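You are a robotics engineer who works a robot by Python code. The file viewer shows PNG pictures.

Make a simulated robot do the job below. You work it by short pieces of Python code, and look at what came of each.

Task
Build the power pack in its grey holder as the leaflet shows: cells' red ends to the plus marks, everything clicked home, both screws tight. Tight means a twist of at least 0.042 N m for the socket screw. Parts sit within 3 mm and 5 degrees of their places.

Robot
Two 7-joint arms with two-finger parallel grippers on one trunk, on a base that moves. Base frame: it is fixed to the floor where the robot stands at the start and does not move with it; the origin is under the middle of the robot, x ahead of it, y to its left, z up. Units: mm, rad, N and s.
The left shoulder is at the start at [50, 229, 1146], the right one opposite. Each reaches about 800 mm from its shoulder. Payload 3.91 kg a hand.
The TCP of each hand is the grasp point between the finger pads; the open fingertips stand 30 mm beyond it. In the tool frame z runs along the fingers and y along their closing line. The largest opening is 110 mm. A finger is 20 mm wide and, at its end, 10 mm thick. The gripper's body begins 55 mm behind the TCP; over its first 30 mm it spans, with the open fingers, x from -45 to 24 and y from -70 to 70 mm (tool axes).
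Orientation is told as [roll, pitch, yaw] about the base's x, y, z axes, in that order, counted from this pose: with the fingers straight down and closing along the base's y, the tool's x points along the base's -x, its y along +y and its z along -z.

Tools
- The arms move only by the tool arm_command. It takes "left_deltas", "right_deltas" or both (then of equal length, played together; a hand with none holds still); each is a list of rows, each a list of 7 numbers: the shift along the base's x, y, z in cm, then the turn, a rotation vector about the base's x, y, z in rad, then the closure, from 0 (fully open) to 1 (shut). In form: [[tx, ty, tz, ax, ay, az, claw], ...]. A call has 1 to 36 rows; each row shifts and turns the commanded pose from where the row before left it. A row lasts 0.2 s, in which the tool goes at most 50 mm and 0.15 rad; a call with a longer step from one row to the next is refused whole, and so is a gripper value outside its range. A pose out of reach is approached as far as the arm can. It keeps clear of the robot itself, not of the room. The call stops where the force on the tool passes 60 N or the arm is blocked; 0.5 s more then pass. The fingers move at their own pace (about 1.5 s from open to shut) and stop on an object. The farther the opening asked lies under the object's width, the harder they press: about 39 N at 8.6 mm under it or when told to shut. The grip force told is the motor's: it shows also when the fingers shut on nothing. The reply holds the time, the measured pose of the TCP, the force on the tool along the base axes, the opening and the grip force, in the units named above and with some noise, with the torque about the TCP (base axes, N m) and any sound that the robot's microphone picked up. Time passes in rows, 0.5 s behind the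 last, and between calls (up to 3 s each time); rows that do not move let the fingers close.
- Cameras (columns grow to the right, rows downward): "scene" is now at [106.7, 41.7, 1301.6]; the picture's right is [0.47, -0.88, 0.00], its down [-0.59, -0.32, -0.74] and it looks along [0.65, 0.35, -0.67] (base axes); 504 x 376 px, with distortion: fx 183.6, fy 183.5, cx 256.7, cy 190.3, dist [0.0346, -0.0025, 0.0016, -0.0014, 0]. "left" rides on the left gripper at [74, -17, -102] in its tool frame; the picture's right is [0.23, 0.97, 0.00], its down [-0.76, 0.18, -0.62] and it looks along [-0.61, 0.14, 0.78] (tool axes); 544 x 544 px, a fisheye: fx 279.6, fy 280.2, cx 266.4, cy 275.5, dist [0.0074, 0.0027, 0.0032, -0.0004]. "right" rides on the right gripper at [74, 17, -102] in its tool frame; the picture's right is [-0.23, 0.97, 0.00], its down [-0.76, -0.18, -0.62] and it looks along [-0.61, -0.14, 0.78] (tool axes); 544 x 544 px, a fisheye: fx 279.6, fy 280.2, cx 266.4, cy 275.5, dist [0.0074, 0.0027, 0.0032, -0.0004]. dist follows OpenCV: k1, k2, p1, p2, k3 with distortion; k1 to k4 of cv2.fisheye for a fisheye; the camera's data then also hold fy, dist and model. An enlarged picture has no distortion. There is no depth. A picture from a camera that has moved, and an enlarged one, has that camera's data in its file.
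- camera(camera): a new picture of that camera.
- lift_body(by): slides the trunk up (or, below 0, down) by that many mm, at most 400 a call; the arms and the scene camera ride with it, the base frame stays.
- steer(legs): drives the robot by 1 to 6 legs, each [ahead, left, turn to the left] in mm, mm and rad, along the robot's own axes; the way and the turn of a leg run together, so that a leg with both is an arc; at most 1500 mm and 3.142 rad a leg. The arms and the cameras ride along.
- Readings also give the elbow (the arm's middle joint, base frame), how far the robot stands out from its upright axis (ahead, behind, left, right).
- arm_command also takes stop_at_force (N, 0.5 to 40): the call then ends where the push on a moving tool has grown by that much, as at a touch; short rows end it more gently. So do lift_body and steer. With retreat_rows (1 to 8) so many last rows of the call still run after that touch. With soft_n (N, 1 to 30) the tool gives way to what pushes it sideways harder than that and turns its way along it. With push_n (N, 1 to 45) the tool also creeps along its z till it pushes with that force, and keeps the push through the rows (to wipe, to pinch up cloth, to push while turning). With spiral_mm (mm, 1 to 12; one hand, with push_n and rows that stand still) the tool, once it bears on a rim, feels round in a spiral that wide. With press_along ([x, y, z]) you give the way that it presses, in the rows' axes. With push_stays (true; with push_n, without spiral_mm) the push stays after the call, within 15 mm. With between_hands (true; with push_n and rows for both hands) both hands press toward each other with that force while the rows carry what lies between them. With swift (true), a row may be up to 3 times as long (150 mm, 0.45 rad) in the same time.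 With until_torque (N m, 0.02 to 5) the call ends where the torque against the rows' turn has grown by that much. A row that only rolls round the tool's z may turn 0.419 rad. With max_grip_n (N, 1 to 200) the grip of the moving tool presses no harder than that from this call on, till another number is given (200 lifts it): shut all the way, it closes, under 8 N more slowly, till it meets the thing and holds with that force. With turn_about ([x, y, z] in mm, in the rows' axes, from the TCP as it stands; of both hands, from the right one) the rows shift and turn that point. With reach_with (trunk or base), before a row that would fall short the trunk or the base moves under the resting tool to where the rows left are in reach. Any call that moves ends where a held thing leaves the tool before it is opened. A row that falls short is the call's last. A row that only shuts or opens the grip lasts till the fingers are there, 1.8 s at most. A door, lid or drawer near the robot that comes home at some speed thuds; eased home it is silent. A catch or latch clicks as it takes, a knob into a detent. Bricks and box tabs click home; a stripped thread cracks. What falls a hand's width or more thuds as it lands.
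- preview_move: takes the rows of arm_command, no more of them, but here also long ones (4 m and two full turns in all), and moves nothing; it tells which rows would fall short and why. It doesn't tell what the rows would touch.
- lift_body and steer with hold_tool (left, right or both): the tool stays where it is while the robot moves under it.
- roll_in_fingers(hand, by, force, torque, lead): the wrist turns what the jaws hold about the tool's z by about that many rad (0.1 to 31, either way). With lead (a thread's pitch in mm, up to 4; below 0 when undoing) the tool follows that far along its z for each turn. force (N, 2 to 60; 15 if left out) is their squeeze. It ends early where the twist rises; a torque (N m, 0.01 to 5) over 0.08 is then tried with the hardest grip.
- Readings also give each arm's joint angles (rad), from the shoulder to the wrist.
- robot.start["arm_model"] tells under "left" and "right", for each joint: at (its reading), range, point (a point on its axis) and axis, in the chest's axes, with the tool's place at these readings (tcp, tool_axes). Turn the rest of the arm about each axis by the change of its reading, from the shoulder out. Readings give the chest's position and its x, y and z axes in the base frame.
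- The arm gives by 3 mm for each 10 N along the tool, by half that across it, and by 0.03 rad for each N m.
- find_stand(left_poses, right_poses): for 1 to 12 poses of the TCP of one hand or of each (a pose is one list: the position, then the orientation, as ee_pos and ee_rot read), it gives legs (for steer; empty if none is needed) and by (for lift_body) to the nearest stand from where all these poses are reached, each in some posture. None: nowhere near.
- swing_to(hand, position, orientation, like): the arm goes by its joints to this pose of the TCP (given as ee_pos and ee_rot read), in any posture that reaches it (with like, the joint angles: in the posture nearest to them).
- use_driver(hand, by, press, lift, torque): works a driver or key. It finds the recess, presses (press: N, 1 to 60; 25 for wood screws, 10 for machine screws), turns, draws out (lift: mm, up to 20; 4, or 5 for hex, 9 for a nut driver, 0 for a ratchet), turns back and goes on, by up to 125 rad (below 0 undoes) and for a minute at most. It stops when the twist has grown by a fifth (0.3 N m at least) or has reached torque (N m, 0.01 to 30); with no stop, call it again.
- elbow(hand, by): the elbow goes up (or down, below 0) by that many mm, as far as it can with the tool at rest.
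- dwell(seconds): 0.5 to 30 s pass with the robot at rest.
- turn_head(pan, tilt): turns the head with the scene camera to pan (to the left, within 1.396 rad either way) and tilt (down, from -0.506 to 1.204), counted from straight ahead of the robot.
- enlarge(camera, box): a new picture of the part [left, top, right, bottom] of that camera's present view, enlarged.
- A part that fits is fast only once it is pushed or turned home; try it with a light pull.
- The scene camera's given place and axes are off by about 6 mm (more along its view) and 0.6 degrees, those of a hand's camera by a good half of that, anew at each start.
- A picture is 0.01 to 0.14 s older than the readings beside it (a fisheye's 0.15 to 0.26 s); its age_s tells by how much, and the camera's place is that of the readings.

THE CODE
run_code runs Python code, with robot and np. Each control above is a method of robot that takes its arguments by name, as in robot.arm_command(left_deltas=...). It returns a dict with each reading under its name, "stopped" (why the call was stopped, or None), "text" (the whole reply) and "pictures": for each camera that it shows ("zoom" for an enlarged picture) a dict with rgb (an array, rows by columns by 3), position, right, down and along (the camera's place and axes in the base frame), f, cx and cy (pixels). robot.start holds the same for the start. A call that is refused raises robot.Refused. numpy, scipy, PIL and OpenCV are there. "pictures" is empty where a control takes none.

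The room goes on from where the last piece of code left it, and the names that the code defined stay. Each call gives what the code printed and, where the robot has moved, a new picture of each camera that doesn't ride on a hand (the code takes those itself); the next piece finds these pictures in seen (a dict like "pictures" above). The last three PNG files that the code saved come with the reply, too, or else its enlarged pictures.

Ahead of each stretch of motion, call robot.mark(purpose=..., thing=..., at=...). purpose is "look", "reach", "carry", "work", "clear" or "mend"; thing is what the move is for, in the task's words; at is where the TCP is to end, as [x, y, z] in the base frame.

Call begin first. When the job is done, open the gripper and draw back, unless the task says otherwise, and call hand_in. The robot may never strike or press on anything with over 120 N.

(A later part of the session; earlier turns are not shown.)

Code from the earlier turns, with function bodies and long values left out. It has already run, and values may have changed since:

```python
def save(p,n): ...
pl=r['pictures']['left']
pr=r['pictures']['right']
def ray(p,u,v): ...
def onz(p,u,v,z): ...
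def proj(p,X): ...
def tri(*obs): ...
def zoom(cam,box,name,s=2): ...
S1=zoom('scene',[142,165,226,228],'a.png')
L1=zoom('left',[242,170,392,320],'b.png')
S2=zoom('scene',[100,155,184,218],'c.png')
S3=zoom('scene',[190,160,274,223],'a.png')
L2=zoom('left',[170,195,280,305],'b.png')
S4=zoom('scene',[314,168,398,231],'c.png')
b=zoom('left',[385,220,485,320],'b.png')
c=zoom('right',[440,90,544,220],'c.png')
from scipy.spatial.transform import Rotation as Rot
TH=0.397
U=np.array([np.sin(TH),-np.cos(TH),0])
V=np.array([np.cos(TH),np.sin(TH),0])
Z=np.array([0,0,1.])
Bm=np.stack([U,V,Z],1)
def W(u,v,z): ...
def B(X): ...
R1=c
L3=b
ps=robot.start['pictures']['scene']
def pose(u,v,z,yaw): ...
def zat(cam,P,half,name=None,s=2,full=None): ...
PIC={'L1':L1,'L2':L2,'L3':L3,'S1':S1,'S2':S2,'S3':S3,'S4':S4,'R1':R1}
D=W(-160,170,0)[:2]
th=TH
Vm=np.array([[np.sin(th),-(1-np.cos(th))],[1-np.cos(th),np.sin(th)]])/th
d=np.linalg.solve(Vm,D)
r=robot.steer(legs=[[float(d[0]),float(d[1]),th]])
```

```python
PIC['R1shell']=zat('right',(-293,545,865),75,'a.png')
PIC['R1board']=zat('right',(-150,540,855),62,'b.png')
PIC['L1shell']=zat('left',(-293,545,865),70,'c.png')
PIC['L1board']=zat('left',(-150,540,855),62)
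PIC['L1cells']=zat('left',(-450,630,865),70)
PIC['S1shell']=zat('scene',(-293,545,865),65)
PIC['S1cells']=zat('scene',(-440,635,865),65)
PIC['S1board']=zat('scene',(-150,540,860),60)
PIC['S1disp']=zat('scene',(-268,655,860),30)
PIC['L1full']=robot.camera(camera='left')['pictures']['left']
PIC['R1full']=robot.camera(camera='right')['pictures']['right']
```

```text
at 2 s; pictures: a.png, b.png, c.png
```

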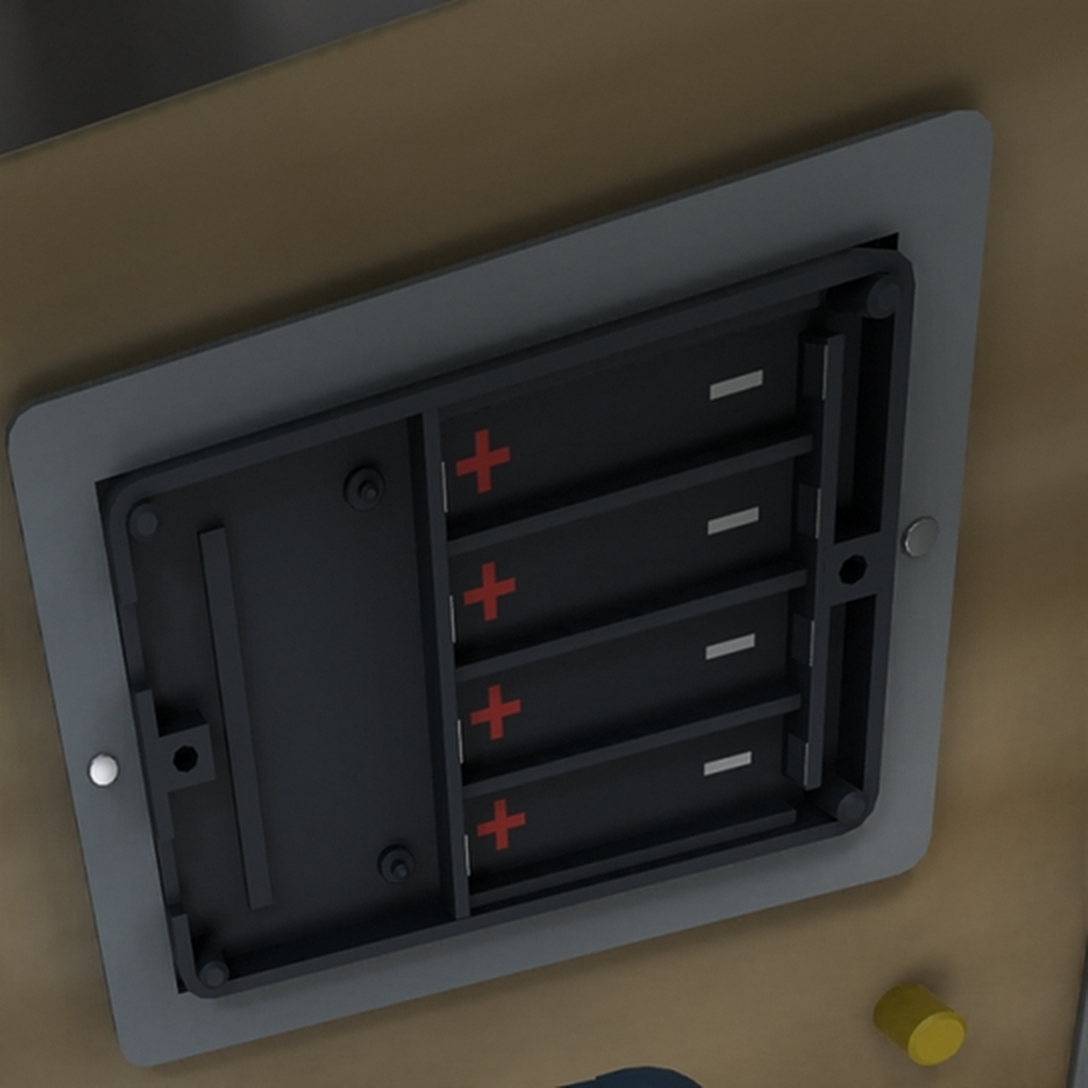

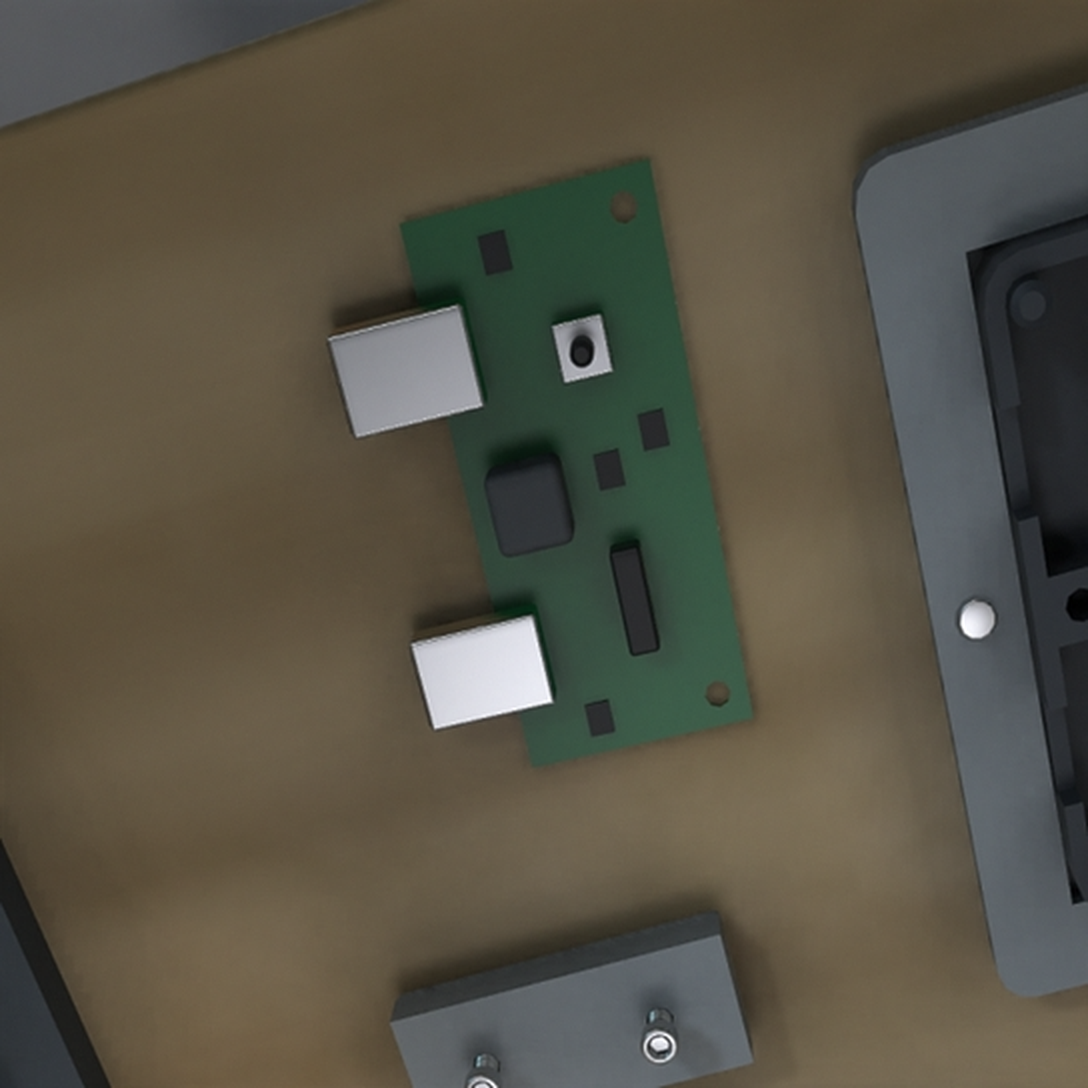

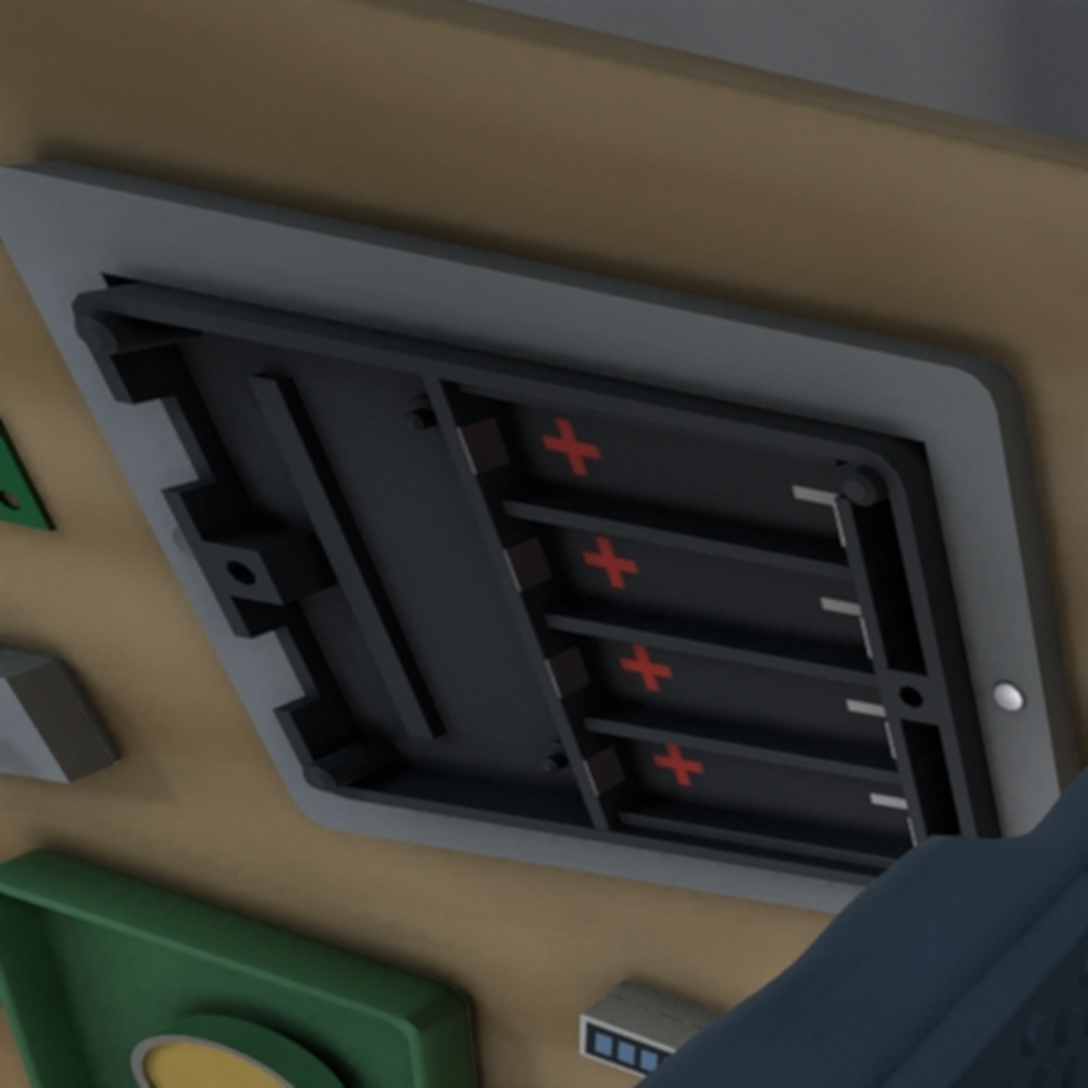

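```python
from scipy.optimize import least_squares
from scipy import ndimage as ndi
for k,p in PIC.items(): p['cam']={'L':'left','R':'right','S':'scene'}[k[0]]
CAL={'left':np.zeros(6),'right':np.zeros(6),'scene':np.zeros(6)}
def Rc(p):
    R=np.stack([p['right'],p['down'],p['along']],1).astype(float); u,_,vt=np.linalg.svd(R); return u@vt
def cor(p,cal=None):
    c=CAL[p['cam']] if cal is None else cal
    R=Rc(p); q=dict(p); q['position']=np.array(p['position'])+R@c[:3]; R2=R@Rot.from_rotvec(c[3:6]).as_matrix()
    q['right'],q['down'],q['along']=R2.T; return q
def blob(p,uv,kind,rad):
    im=p['rgb'].astype(float); H,Wd=im.shape[:2]
    x0=int(max(uv[0]-rad,0));x1=int(min(uv[0]+rad,Wd));y0=int(max(uv[1]-rad,0));y1=int(min(uv[1]+rad,H))
    w=im[y0:y1,x0:x1]
    if w.size==0: return None
    g={'red':w[...,0]-w[...,1],'white':w.mean(2),'dark':-w.mean(2),'hole':w[...,0]-w[...,1],'chip':w[...,0]-w[...,1],'yellow':w[...,0]-w[...,2]}[kind]
    g=ndi.gaussian_filter(g,1.0)
    cx,cy=uv[0]-x0,uv[1]-y0
    yy,xx=np.mgrid[:g.shape[0],:g.shape[1]]; near=np.hypot(xx-cx,yy-cy)<rad*0.45
    if not near.any(): return None
    hi=np.percentile(g[near],95); lo=np.median(g)
    lab,n=ndi.label(g>(hi+lo)/2)
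    if n==0: return None
    i=max(range(1,n+1),key=lambda i:((lab==i)&near).sum())
    m=ndi.binary_fill_holes(lab==i)
    if m[0].any() or m[-1].any() or m[:,0].any() or m[:,-1].any(): return None
    return (round(xx[m].mean()+x0,2),round(yy[m].mean()+y0,2))
OBS={}
def add(pic,name,uv,kind=None,rad=45):
    if kind:
        b=blob(PIC[pic],uv,kind,rad)
        if b is None: print('fail',pic,name); b=uv
        elif np.hypot(b[0]-uv[0],b[1]-uv[1])>4: print('moved',pic,name,uv,b)
        uv=b
    OBS.setdefault(pic,{})[name]=uv
def addm(pic,d):
    for n,uv in d.items():
        k=None;rad=45
        if n[0]=='+':k='red'
        elif n[0]=='-':k='white'
        elif n.startswith('hole'):k='dark';rad=20
        elif n.startswith('bh'):k='hole';rad=24 if pic[0]!='S' else 14
        add(pic,n,uv,k,rad)
addm('L1',{'+0':(522,421),'+1':(531,522),'+2':(540,617),'+3':(548,705),'-0':(769,376),'-1':(769,480),'-2':(769,577),'holeR':(226,658),'hsL':(950,511),'hsR':(148,647),'postNL':(901,351),'postNR':(177,484),'postFR':(257,830),'pinN':(407,453),'pinF':(447,748),'disp':(463,1017)})
addm('R1shell',{'+0':(483,461),'+1':(489,590),'+2':(495,711),'+3':(501,824),'-0':(736,385),'-1':(733,520),'-2':(730,646),'-3':(727,763),'holeR':(185,759),'holeL':(853,569),'hsL':(921,536),'hsR':(103,770),'postNL':(883,298),'postNR':(145,520),'postFR':(214,973),'postFL':(850,806),'pinN':(370,492),'pinF':(400,868),'cap':(936,1038)})
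addm('L1shell',{'+0':(572,447),'+1':(610,563),'+2':(646,668),'+3':(678,765),'holeR':(240,573),'holeL':(911,696),'hsL':(1008,696),'postNL':(856,487),'postNR':(95,335),'postFR':(316,777)})
addm('S1',{'hsR':(741,394),'holeL':(257,345),'holeR':(683,369),'postNL':(182,438),'postNR':(638,466),'postFR':(727,264),'postFL':(312,240),'disp':(683,133),'cap':(322,137)})
addm('L2',{'bhN':(531,208),'bhF':(650,643),'bNL':(559,167),'bNR':(276,208),'bFL':(691,667),'bFR':(441,698),'hsR':(933,620),'holeR':(1042,635),'sw':(479,358),'scrL':(577,1004),'scrR':(376,1034),'uN1':(192,323),'uN2':(338,302),'uN3':(369,394),'uN4':(223,413),'uF1':(295,599),'uF2':(433,580),'uF3':(459,659),'uF4':(321,676)})
addm('R1board',{'bhN':(623,207),'bhF':(717,693),'bNL':(650,158),'bNR':(400,223),'bFL':(752,718),'bFR':(533,768),'hsR':(976,619),'sw':(582,353),'scrL':(660,1045),'uN1':(328,339),'uN2':(459,306),'uN3':(483,405),'uN4':(355,437),'uF1':(412,644),'uF2':(533,616),'uF3':(553,702),'uF4':(434,729)})
addm('S3',{'bhN':(258,660),'bhF':(329,478),'scrL':(430,317),'scrR':(534,322),'hsR':(175,453)})
STAND0={'L1','L2','L3','S1','S2','S3','S4','R1','R0board','R0shell','R0key'}
EXTRA=[]
def BA(verbose=True,odo=False):
    global PT
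    cnt={}
    for k,o in OBS.items():
        for n in o: cnt.setdefault(n,[]).append(k)
    names=[n for n,v in cnt.items() if len({tuple(np.round(PIC[k]['position']/5)) for k in v})>=2]
    X0=[tri(*[(cor(PIC[k]),*OBS[k][n]) for k in cnt[n]])[0] for n in names]
    cams=['left','right','scene']; ix={n:i for i,n in enumerate(names)}
    def res(x,det=False):
        cal={c:x[6*i:6*i+6]*[1,1,1,1e-3,1e-3,1e-3] for i,c in enumerate(cams)}; od=x[18:24]; X=x[24:].reshape(-1,3); out=[];D={}
        for k,o in OBS.items():
            ns=[n for n in o if n in ix]
            if not ns: continue
            p=cor(PIC[k],cal[PIC[k]['cam']]); P=X[[ix[n] for n in ns]]
            if k in STAND0: P=Rot.from_rotvec(od[3:]*1e-3).apply(P-[0,0,1000])+[0,0,1000]+od[:3]
            e=proj(p,P)-np.array([o[n] for n in ns]); D[k]=dict(zip(ns,e)); out.append(e.ravel()/PIC[k].get('sig',1.0))
        for i,c in enumerate(cams):
            s=(3.,5.) if c!='scene' else (6.,10.); out.append(x[6*i:6*i+3]/s[0]); out.append(x[6*i+3:6*i+6]/s[1])
        out.append(od/(np.array([3,3,.5,.5,.5,5]) if odo else 0.03))
        for f in EXTRA: out.append(np.atleast_1d(f(cal,{n:X[i] for n,i in ix.items()})))
        return D if det else np.concatenate(out)
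    x0=np.concatenate([CAL[c]*[1,1,1,1e3,1e3,1e3] for c in cams]+[np.zeros(6),np.ravel(X0)])
    s=least_squares(res,x0,loss='soft_l1',f_scale=1.5)
    for i,c in enumerate(cams): CAL[c]=s.x[6*i:6*i+6]*[1,1,1,1e-3,1e-3,1e-3]
    PT={n:B(s.x[24:].reshape(-1,3)[i]) for n,i in ix.items()}
    sd=np.sqrt(np.diag(np.linalg.pinv(s.jac.T@s.jac)))
    print('cost',round(s.cost,1),'odo',s.x[18:24])
    for i,c in enumerate(cams): print(c,s.x[6*i:6*i+6],'+-',sd[6*i:6*i+6])
    D=res(s.x,True)
    print({k:round(float(np.sqrt(np.mean(np.square(list(d.values()))))),2) for k,d in D.items()})
    print([(k,n,e.round(1).tolist()) for k,d in D.items() for n,e in d.items() if np.hypot(*e)>3.5*PIC[k].get('sig',1.0)])
    if verbose:
        for n in sorted(PT): print(n,PT[n].round(2))
BA(False,odo=True);BA()
```

```text
cost 26.1 odo [-0.161 -0.947  0.092  0.006  0.019  0.692]
left [-0.082 -1.119  5.311  1.611  3.08  -1.429] +- [2.392 2.215 3.556 3.668 2.892 3.053]
right [ 0.519 -0.151 -4.356  2.682 -1.074  4.39 ] +- [2.374 2.386 3.403 4.395 3.349 3.231]
scene [  4.755  -2.379  -3.742   6.985   0.042 -11.462] +- [3.094 3.157 3.347 4.686 4.141 3.549]
{'L1': 0.67, 'R1shell': 0.58, 'L1shell': 0.3, 'S1': 0.66, 'L2': 0.34, 'R1board': 0.34, 'S3': 0.79}
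[]
cost 26.3 odo [-0. -0.  0. -0.  0.  0.]
left [ 0.682 -0.968  5.728  2.067  2.548 -0.624] +- [1.664 2.062 3.506 3.539 2.548 1.878]
right [ 0.45  -0.13  -4.313  3.089 -1.218  4.789] +- [2.006 2.344 3.457 4.399 3.202 2.291]
scene [  4.4    -2.244  -3.894   6.731   0.629 -10.61 ] +- [2.895 3.106 2.933 4.624 3.949 2.615]
{'L1': 0.68, 'R1shell': 0.58, 'L1shell': 0.31, 'S1': 0.67, 'L2': 0.34, 'R1board': 0.33, 'S3': 0.78}
[]
+0 [-291.16  512.32  860.72]
+1 [-291.97  534.44  860.73]
+2 [-292.79  556.54  860.76]
+3 [-293.61  578.65  860.77]
-0 [-336.08  510.68  860.68]
-1 [-336.93  532.8   860.56]
-2 [-337.74  554.89  860.55]
bFL [-176.64  558.09  853.78]
bFR [-138.79  557.52  853.78]
bNL [-178.08  478.09  854.42]
bNR [-140.3   477.59  854.23]
bhF [-171.89  552.77  854.05]
bhN [-172.88  483.04  854.2 ]
cap [-381.93  641.35  871.63]
disp [-269.67  660.99  868.24]
holeL [-354.27  543.13  873.59]
holeR [-229.96  547.73  872.9 ]
hsL [-369.72  542.37  865.38]
hsR [-214.56  548.53  864.2 ]
pinF [-271.21  579.86  869.34]
pinN [-269.08  511.41  867.91]
postFL [-356.22  584.99  877.78]
postFR [-230.3   589.57  876.76]
postNL [-353.52  500.86  877.29]
postNR [-227.26  505.47  876.7 ]
scrL [-150.89  600.62  876.93]
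scrR [-119.24  601.12  877.51]
sw [-162.78  498.77  862.87]
uF1 [-125.87  532.54  860.81]
uF2 [-145.85  533.01  860.26]
uF3 [-145.77  546.3   860.92]
uF4 [-125.52  545.78  861.23]
uN1 [-126.24  488.81  860.27]
uN2 [-146.31  489.01  860.53]
uN3 [-146.41  502.25  861.48]
uN4 [-126.11  502.04  861.04]
at 2 s; pictures: none, as the robot has not moved
```

```python
R0=np.diag([-1.,1,-1])
def Rt(rot): return Rot.from_euler('xyz',rot).as_matrix()@R0
MOUNT={}
acc={'left':[],'right':[]}
for i in range(12):
    q=robot.preview_move(left_deltas=[[0,0,0,0,0,0,0]])
    if i==0: print(q.keys(),q['text'])
    break
for h,p in(('left',PIC['L1full']),('right',PIC['R1full'])):
    R=Rt(r[h+'_ee_rot']); print(h,R.T@(p['position']-np.array(r[h+'_ee_pos'])),'\n',(R.T@Rc(p)).T.round(4).tolist())
for h,p in(('left',pl),('right',pr)):
    R=Rt(robot.start[h+'_ee_rot']); print(h,R.T@(p['position']-np.array(robot.start[h+'_ee_pos'])),'\n',(R.T@Rc(p)).T.round(4).tolist())
FL1=zoom('left',[80,175,180,275],'a.png');FL2=zoom('left',[330,225,430,325],'b.png')
FL1['cam']=FL2['cam']='left'
```

```text
dict_keys(['stopped', 'text', 'every row is in reach', 'pictures']) every row is in reach
left [  73.698  -17.258 -103.083] 
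 [[0.2283, 0.9736, 0.0006], [-0.7608, 0.1788, -0.6238], [-0.6075, 0.142, 0.7815]]
right [  73.215   17.436 -101.1  ] 
 [[-0.227, 0.9739, 0.0005], [-0.7618, -0.1773, -0.6231], [-0.6067, -0.1418, 0.7821]]
left [  75.6    -16.602 -102.183] 
 [[0.2273, 0.9738, -0.0003], [-0.7615, 0.1775, -0.6233], [-0.607, 0.1419, 0.7819]]
right [  73.714   17.326 -103.074] 
 [[-0.226, 0.9741, 0.0004], [-0.7621, -0.1765, -0.6229], [-0.6067, -0.1411, 0.7823]]
at 2 s; pictures: scene, a.png, b.png
```

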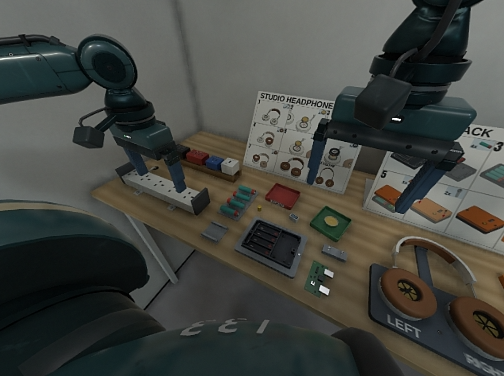

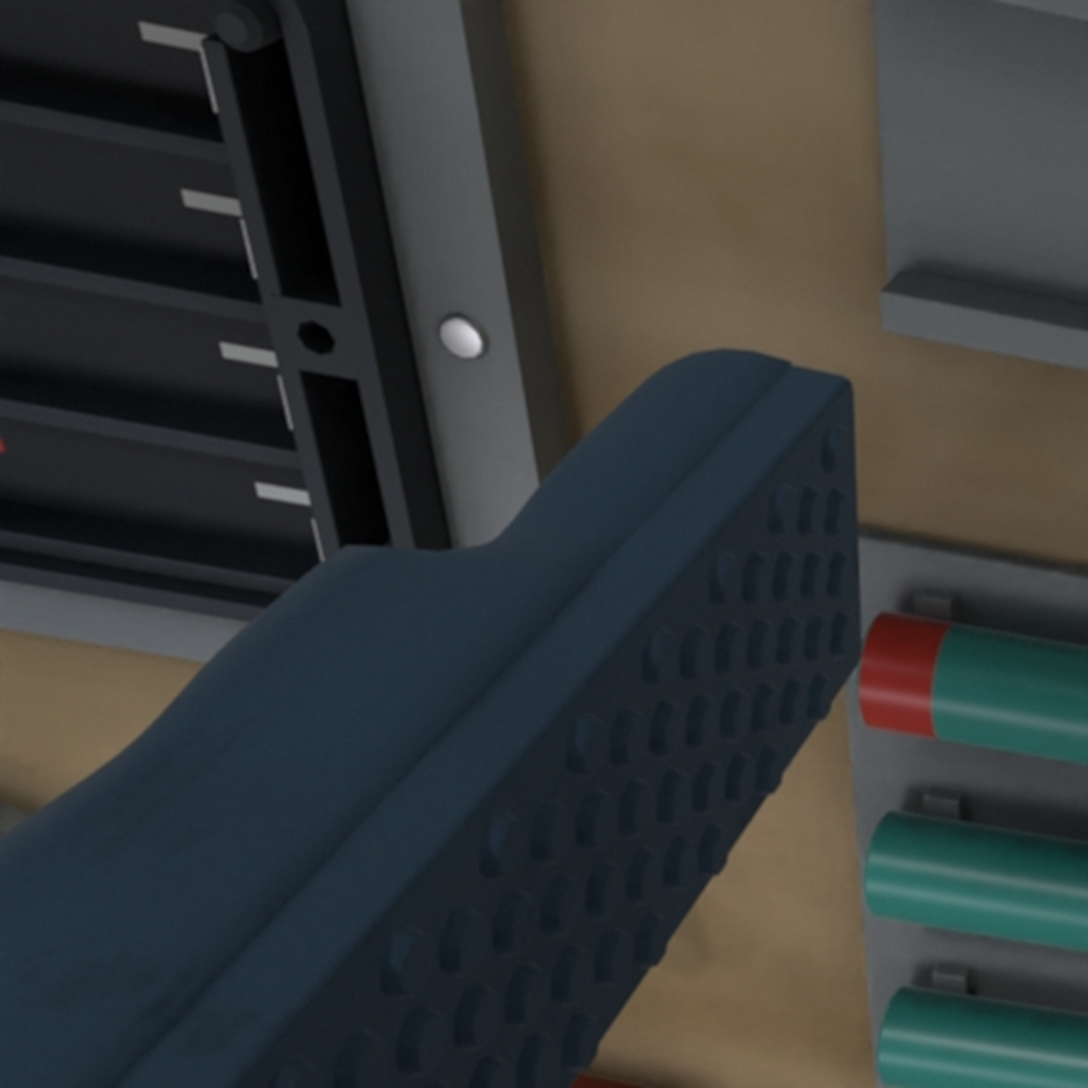

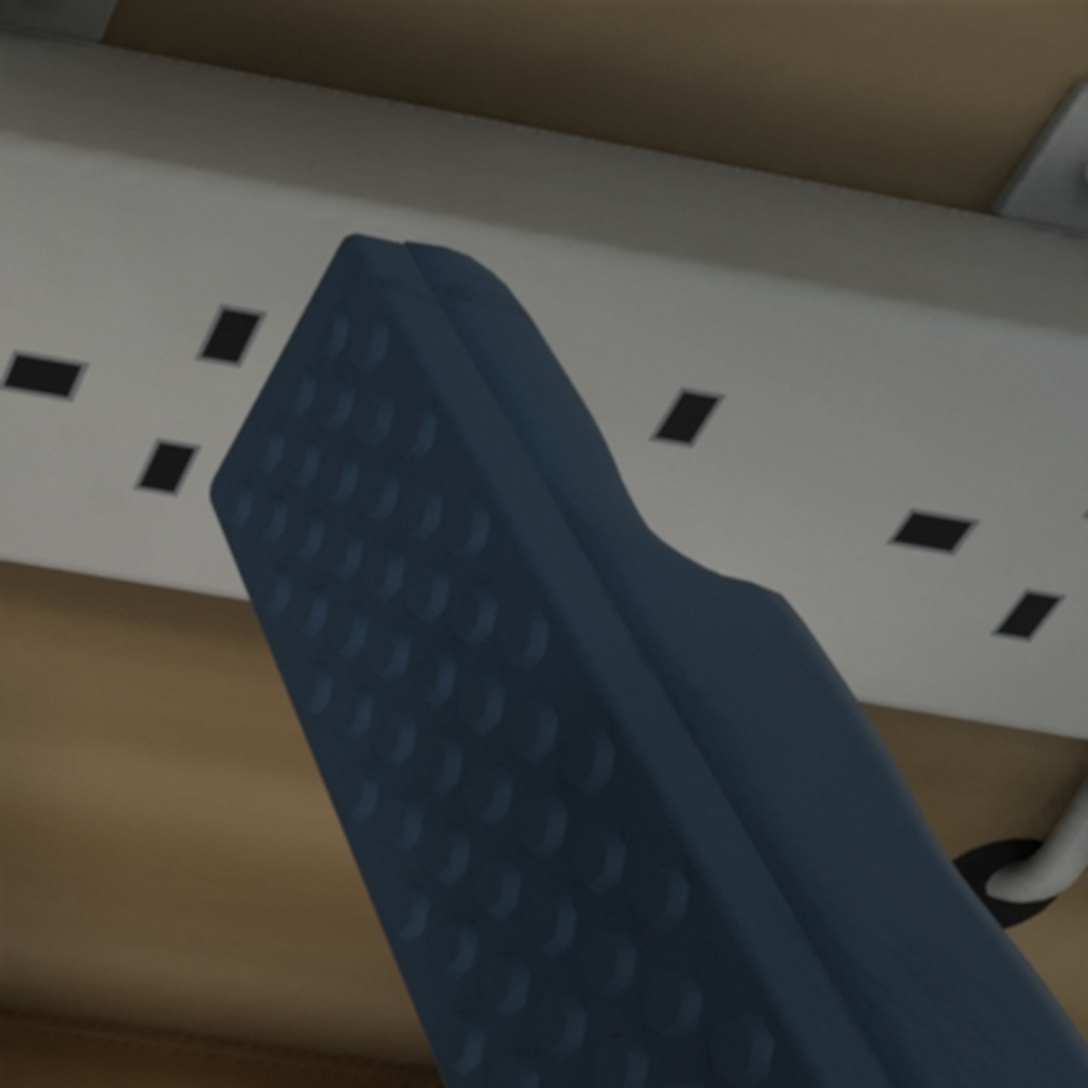

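```python
FR1=zoom('right',[110,225,210,325],'a.png');FR2=zoom('right',[340,180,440,280],'b.png')
FR1['cam']=FR2['cam']='right'
save(PIC['L1cells'],'c.png')
```

```text
at 2 s; pictures: a.png, b.png, c.png
```

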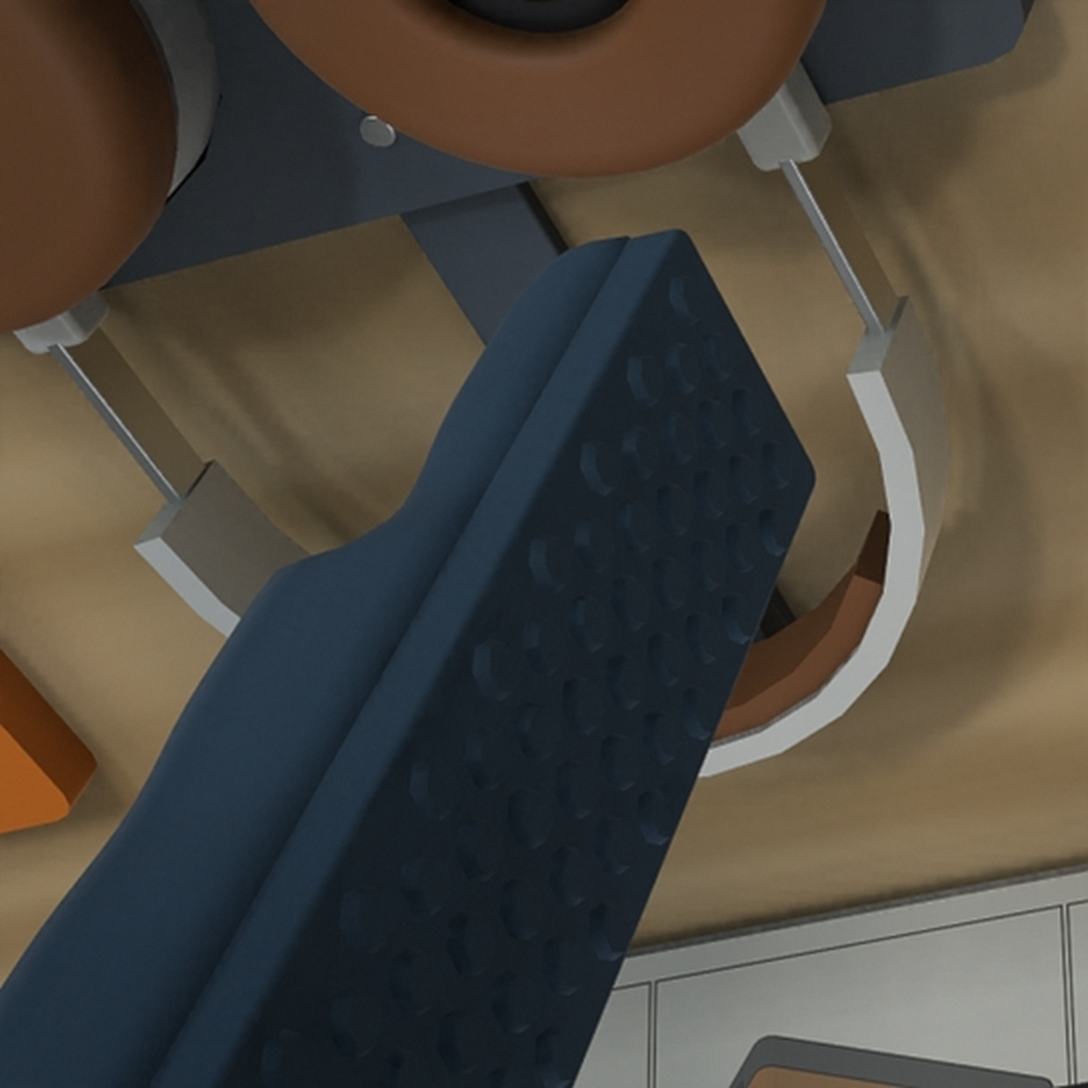

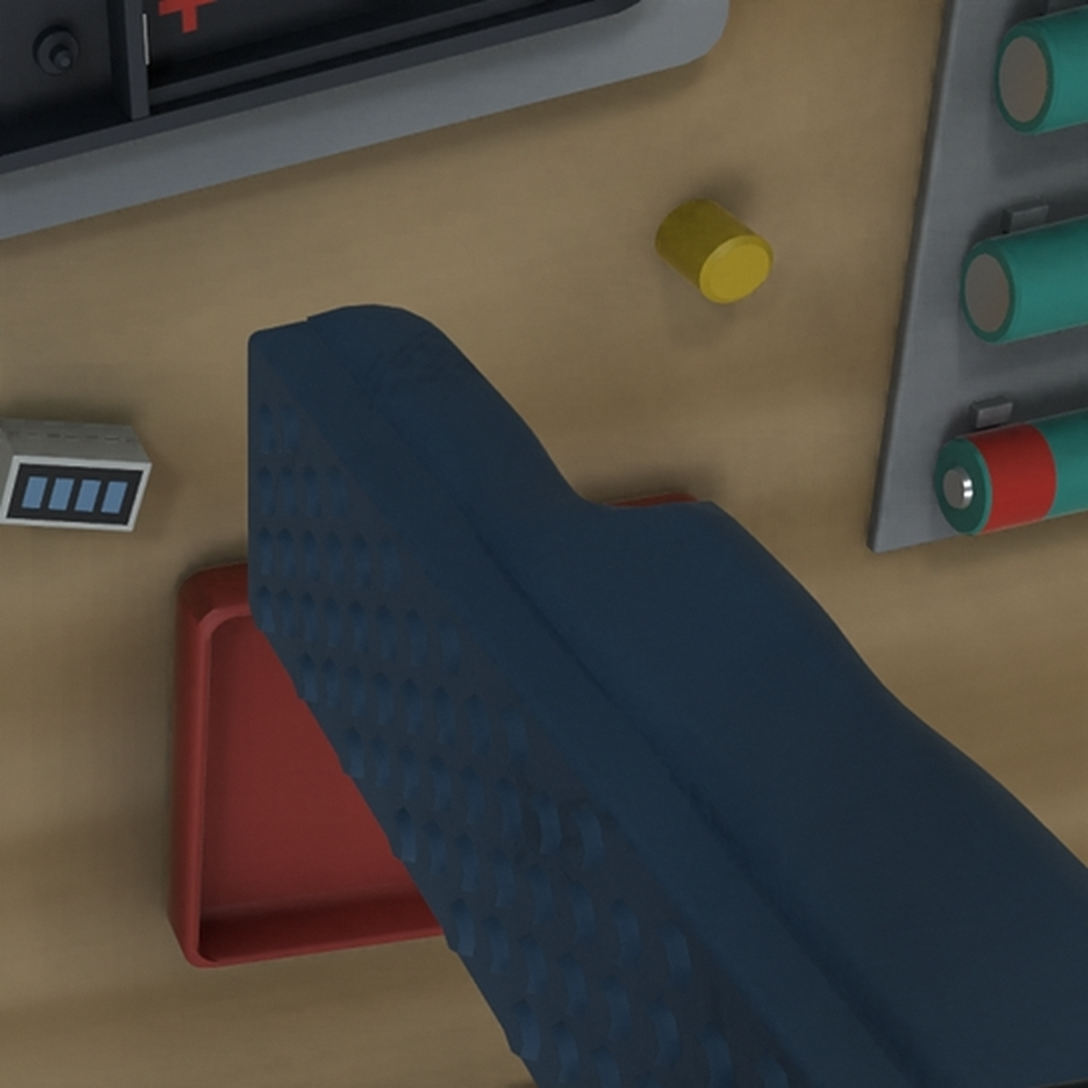

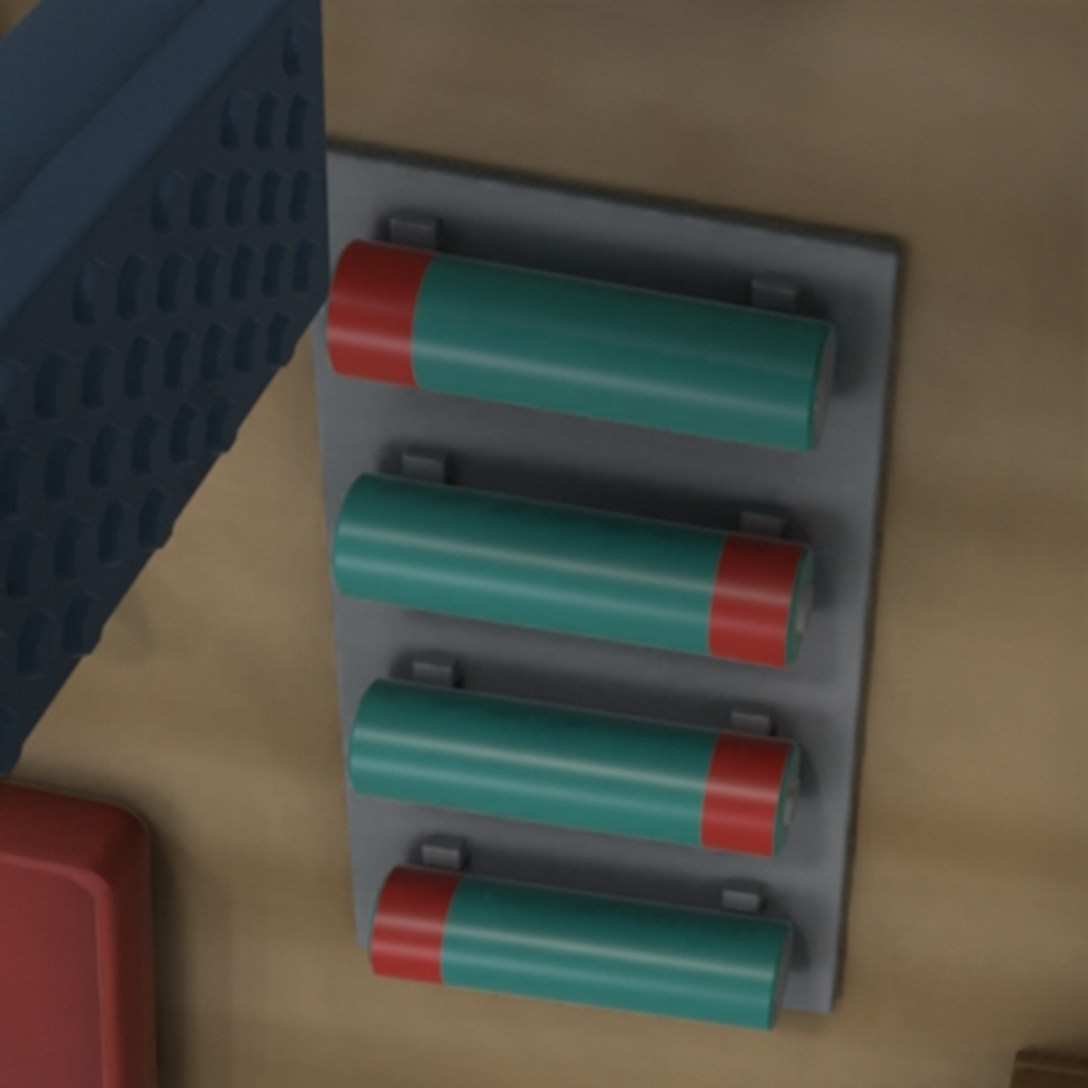

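```python
def mk(s):
    a=np.arcsin(0.2271); t=np.arcsin(0.6233)
    rad=np.array([np.cos(a),-s*np.sin(a),0]); rt=np.array([s*np.sin(a),np.cos(a),0]); al=-np.sin(t)*rad+np.cos(t)*Z
    return np.stack([rt,np.cross(al,rt),al],1), rad*76+[0,0,-102]
MOUNT={'left':mk(1),'right':mk(-1)}
def toolpose(p):
    Rm,tm=MOUNT[p['cam']]; R=Rc(p)@Rm.T; return np.array(p['position'])-R@tm,R
def intool(p,cal=None):
    """the picture with its camera given in the tool frame"""
    q=dict(p); Rm,tm=MOUNT[p['cam']]; q['position']=tm; q['right'],q['down'],q['along']=Rm.T; return cor(q,cal)
FING=[(FL1,-1,110,(853,377),(862,668)),(FL2,1,110,(348,232),(208,492)),(FR1,-1,110,(683,227),(817,477)),(FR2,1,110,(248,333),(248,612))]
NU=np.zeros(3)
def BA(verbose=True):
    global PT,NU
    cnt={}
    for k,o in OBS.items():
        for n in o: cnt.setdefault(n,[]).append(k)
    names=[n for n,v in cnt.items() if len({tuple(np.round(PIC[k]['position']/5)) for k in v})>=2]
    X0=[tri(*[(cor(PIC[k]),*OBS[k][n]) for k in cnt[n]])[0] for n in names]
    cams=['left','right','scene']; ix={n:i for i,n in enumerate(names)}
    def res(x,det=False):
        cal={c:x[6*i:6*i+6]*[1,1,1,1e-3,1e-3,1e-3] for i,c in enumerate(cams)}; nu=x[18:21]; X=x[21:].reshape(-1,3); out=[];D={}
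        for k,o in OBS.items():
            ns=[n for n in o if n in ix]
            if not ns: continue
            p=cor(PIC[k],cal[PIC[k]['cam']]); P=X[[ix[n] for n in ns]]
            e=proj(p,P)-np.array([o[n] for n in ns]); D[k]=dict(zip(ns,e)); out.append(e.ravel()/PIC[k].get('sig',1.0))
        for i,c in enumerate(cams):
            s=(3.,5.) if c!='scene' else (6.,10.); out.append(x[6*i:6*i+3]/s[0]); out.append(x[6*i+3:6*i+6]/s[1])
        out.append(nu/[.5,.7,.5]); fe=[]
        for p,s,w,a,b in FING:
            q=intool(p,cal[p['cam']]); y=s*(w/2+.5+nu[1])
            e=proj(q,[[10+nu[0],y,30+nu[2]],[-10-nu[0],y,30+nu[2]]])-np.array([a,b]); out.append(e.ravel()/1.5); fe.append(e.ravel())
        return (D,np.array(fe)) if det else np.concatenate(out)
    x0=np.concatenate([CAL[c]*[1,1,1,1e3,1e3,1e3] for c in cams]+[NU,np.ravel(X0)])
    s=least_squares(res,x0,loss='soft_l1',f_scale=1.5)
    for i,c in enumerate(cams): CAL[c]=s.x[6*i:6*i+6]*[1,1,1,1e-3,1e-3,1e-3]
    NU=s.x[18:21]
    PT={n:B(s.x[21:].reshape(-1,3)[i]) for n,i in ix.items()}
    sd=np.sqrt(np.diag(np.linalg.pinv(s.jac.T@s.jac)))
    print('cost',round(s.cost,1),'nu',NU,sd[18:21])
    for i,c in enumerate(cams): print(c,s.x[6*i:6*i+6],'+-',sd[6*i:6*i+6])
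    D,fe=res(s.x,True); print(fe.round(1).tolist())
    print({k:round(float(np.sqrt(np.mean(np.square(list(d.values()))))),2) for k,d in D.items()})
    print([(k,n,e.round(1).tolist()) for k,d in D.items() for n,e in d.items() if np.hypot(*e)>3.5*PIC[k].get('sig',1.0)])
    if verbose:
        for n in sorted(PT): print(n,PT[n].round(2))
PIC['FR2']=FR2
addm('FR2',{'cap':(735,269),'disp':(75,495),'pinF':(61,58)})
BA()
```

```text
cost 48.0 nu [-0.252 -0.112 -0.128] [0.109 0.544 0.502]
left [ 2.946 -2.697  9.072 -5.572  0.221 -3.837] +- [0.294 0.408 1.443 1.966 1.767 0.385]
right [-1.739 -1.018 -1.024 -2.591  7.312  6.628] +- [0.282 0.411 1.514 1.714 1.603 0.537]
scene [  5.739   1.501  -0.712  14.432  -1.191 -14.553] +- [1.881 2.432 1.756 4.023 3.081 1.889]
[[0.4, 1.1, 0.9, -6.9], [1.5, -0.3, -1.6, 1.1], [-1.2, -0.2, 0.3, 1.5], [0.4, 0.3, -0.6, -1.2]]
{'L1': 0.95, 'R1shell': 0.64, 'L1shell': 0.38, 'S1': 0.66, 'L2': 0.39, 'R1board': 0.39, 'S3': 0.72, 'FR2': 0.54}
[]
+0 [-291.98  515.92  857.12]
+1 [-292.84  538.11  857.34]
+2 [-293.71  560.28  857.57]
+3 [-294.58  582.44  857.77]
-0 [-337.03  514.1   857.22]
-1 [-337.96  536.31  857.19]
-2 [-338.86  558.51  857.25]
bFL [-177.2  562.   851.1]
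bFR [-139.33  561.38  851.45]
bNL [-178.38  482.01  850.61]
bNR [-140.49  481.58  850.62]
bhF [-172.41  556.71  851.26]
bhN [-173.19  486.96  850.55]
cap [-384.17  645.66  868.44]
disp [-270.74  664.16  866.64]
holeL [-355.52  546.6   870.26]
holeR [-230.67  551.43  869.88]
hsL [-370.98  545.86  861.97]
hsR [-215.19  552.38  861.13]
pinF [-271.97  584.07  865.74]
pinN [-269.83  515.09  864.22]
postFL [-357.79  588.78  874.49]
postFR [-231.06  593.35  874.09]
postNL [-354.63  504.16  873.52]
postNR [-227.81  509.    873.27]
scrL [-151.52  604.39  874.8 ]
scrR [-119.75  605.15  875.35]
sw [-163.1   502.7   859.39]
uF1 [-126.31  536.43  858.19]
uF2 [-146.28  536.92  857.45]
uF3 [-146.25  550.18  858.29]
uF4 [-126.01  549.63  858.81]
uN1 [-126.44  492.79  856.89]
uN2 [-146.56  492.95  857.04]
uN3 [-146.71  506.2   858.18]
uN4 [-126.39  505.99  857.91]
at 2 s; pictures: none, as the robot has not moved
```

```python
robot.mark(purpose='look',thing='leaflet',at=[float(x) for x in r['left_ee_pos']])
r=robot.turn_head(pan=-0.05,tilt=0.8); print(r['stopped'],r.keys())
p=robot.camera(camera='scene')['pictures']['scene']; print(B(p['position']))
```

```text
None dict_keys(['stopped', 'text', 'time_s', 'left_ee_pos', 'left_ee_rot', 'left_ft_force', 'left_wrist_torque', 'left_grip_width', 'left_grasp_force', 'left_joint angles', 'left_elbow', 'right_ee_pos', 'right_ee_rot', 'right_ft_force', 'right_wrist_torque', 'right_grip_width', 'right_grasp_force', 'right_joint angles', 'right_elbow', 'trunk travel left (down, up)', 'robot x, y, heading', 'stands out', 'chest position', 'chest axes', 'head pan, tilt', 'pictures'])
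[-154.267  283.28  1296.1  ]
at 4 s; pictures: scene
```

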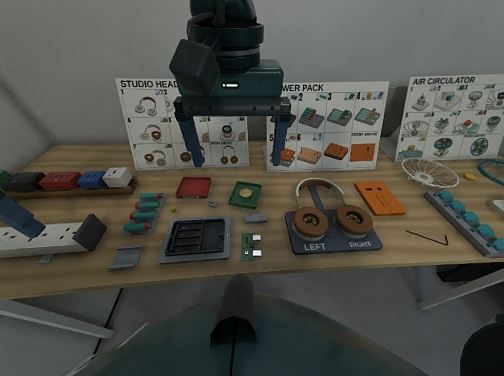

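```python
a=zoom('scene',[322,86,392,138],'a.png',3)
b=zoom('scene',[268,125,352,180],'b.png',3)
PIC['S2shell']=zat('scene',(-293,545,865),65,'c.png')
PIC['S2lid']=zat('scene',(255,655,865),65)
PIC['S2board']=zat('scene',(-150,560,860),60)
PIC['S2cells']=zat('scene',(-440,635,865),65)
```

```text
at 4 s; pictures: a.png, b.png, c.png
```

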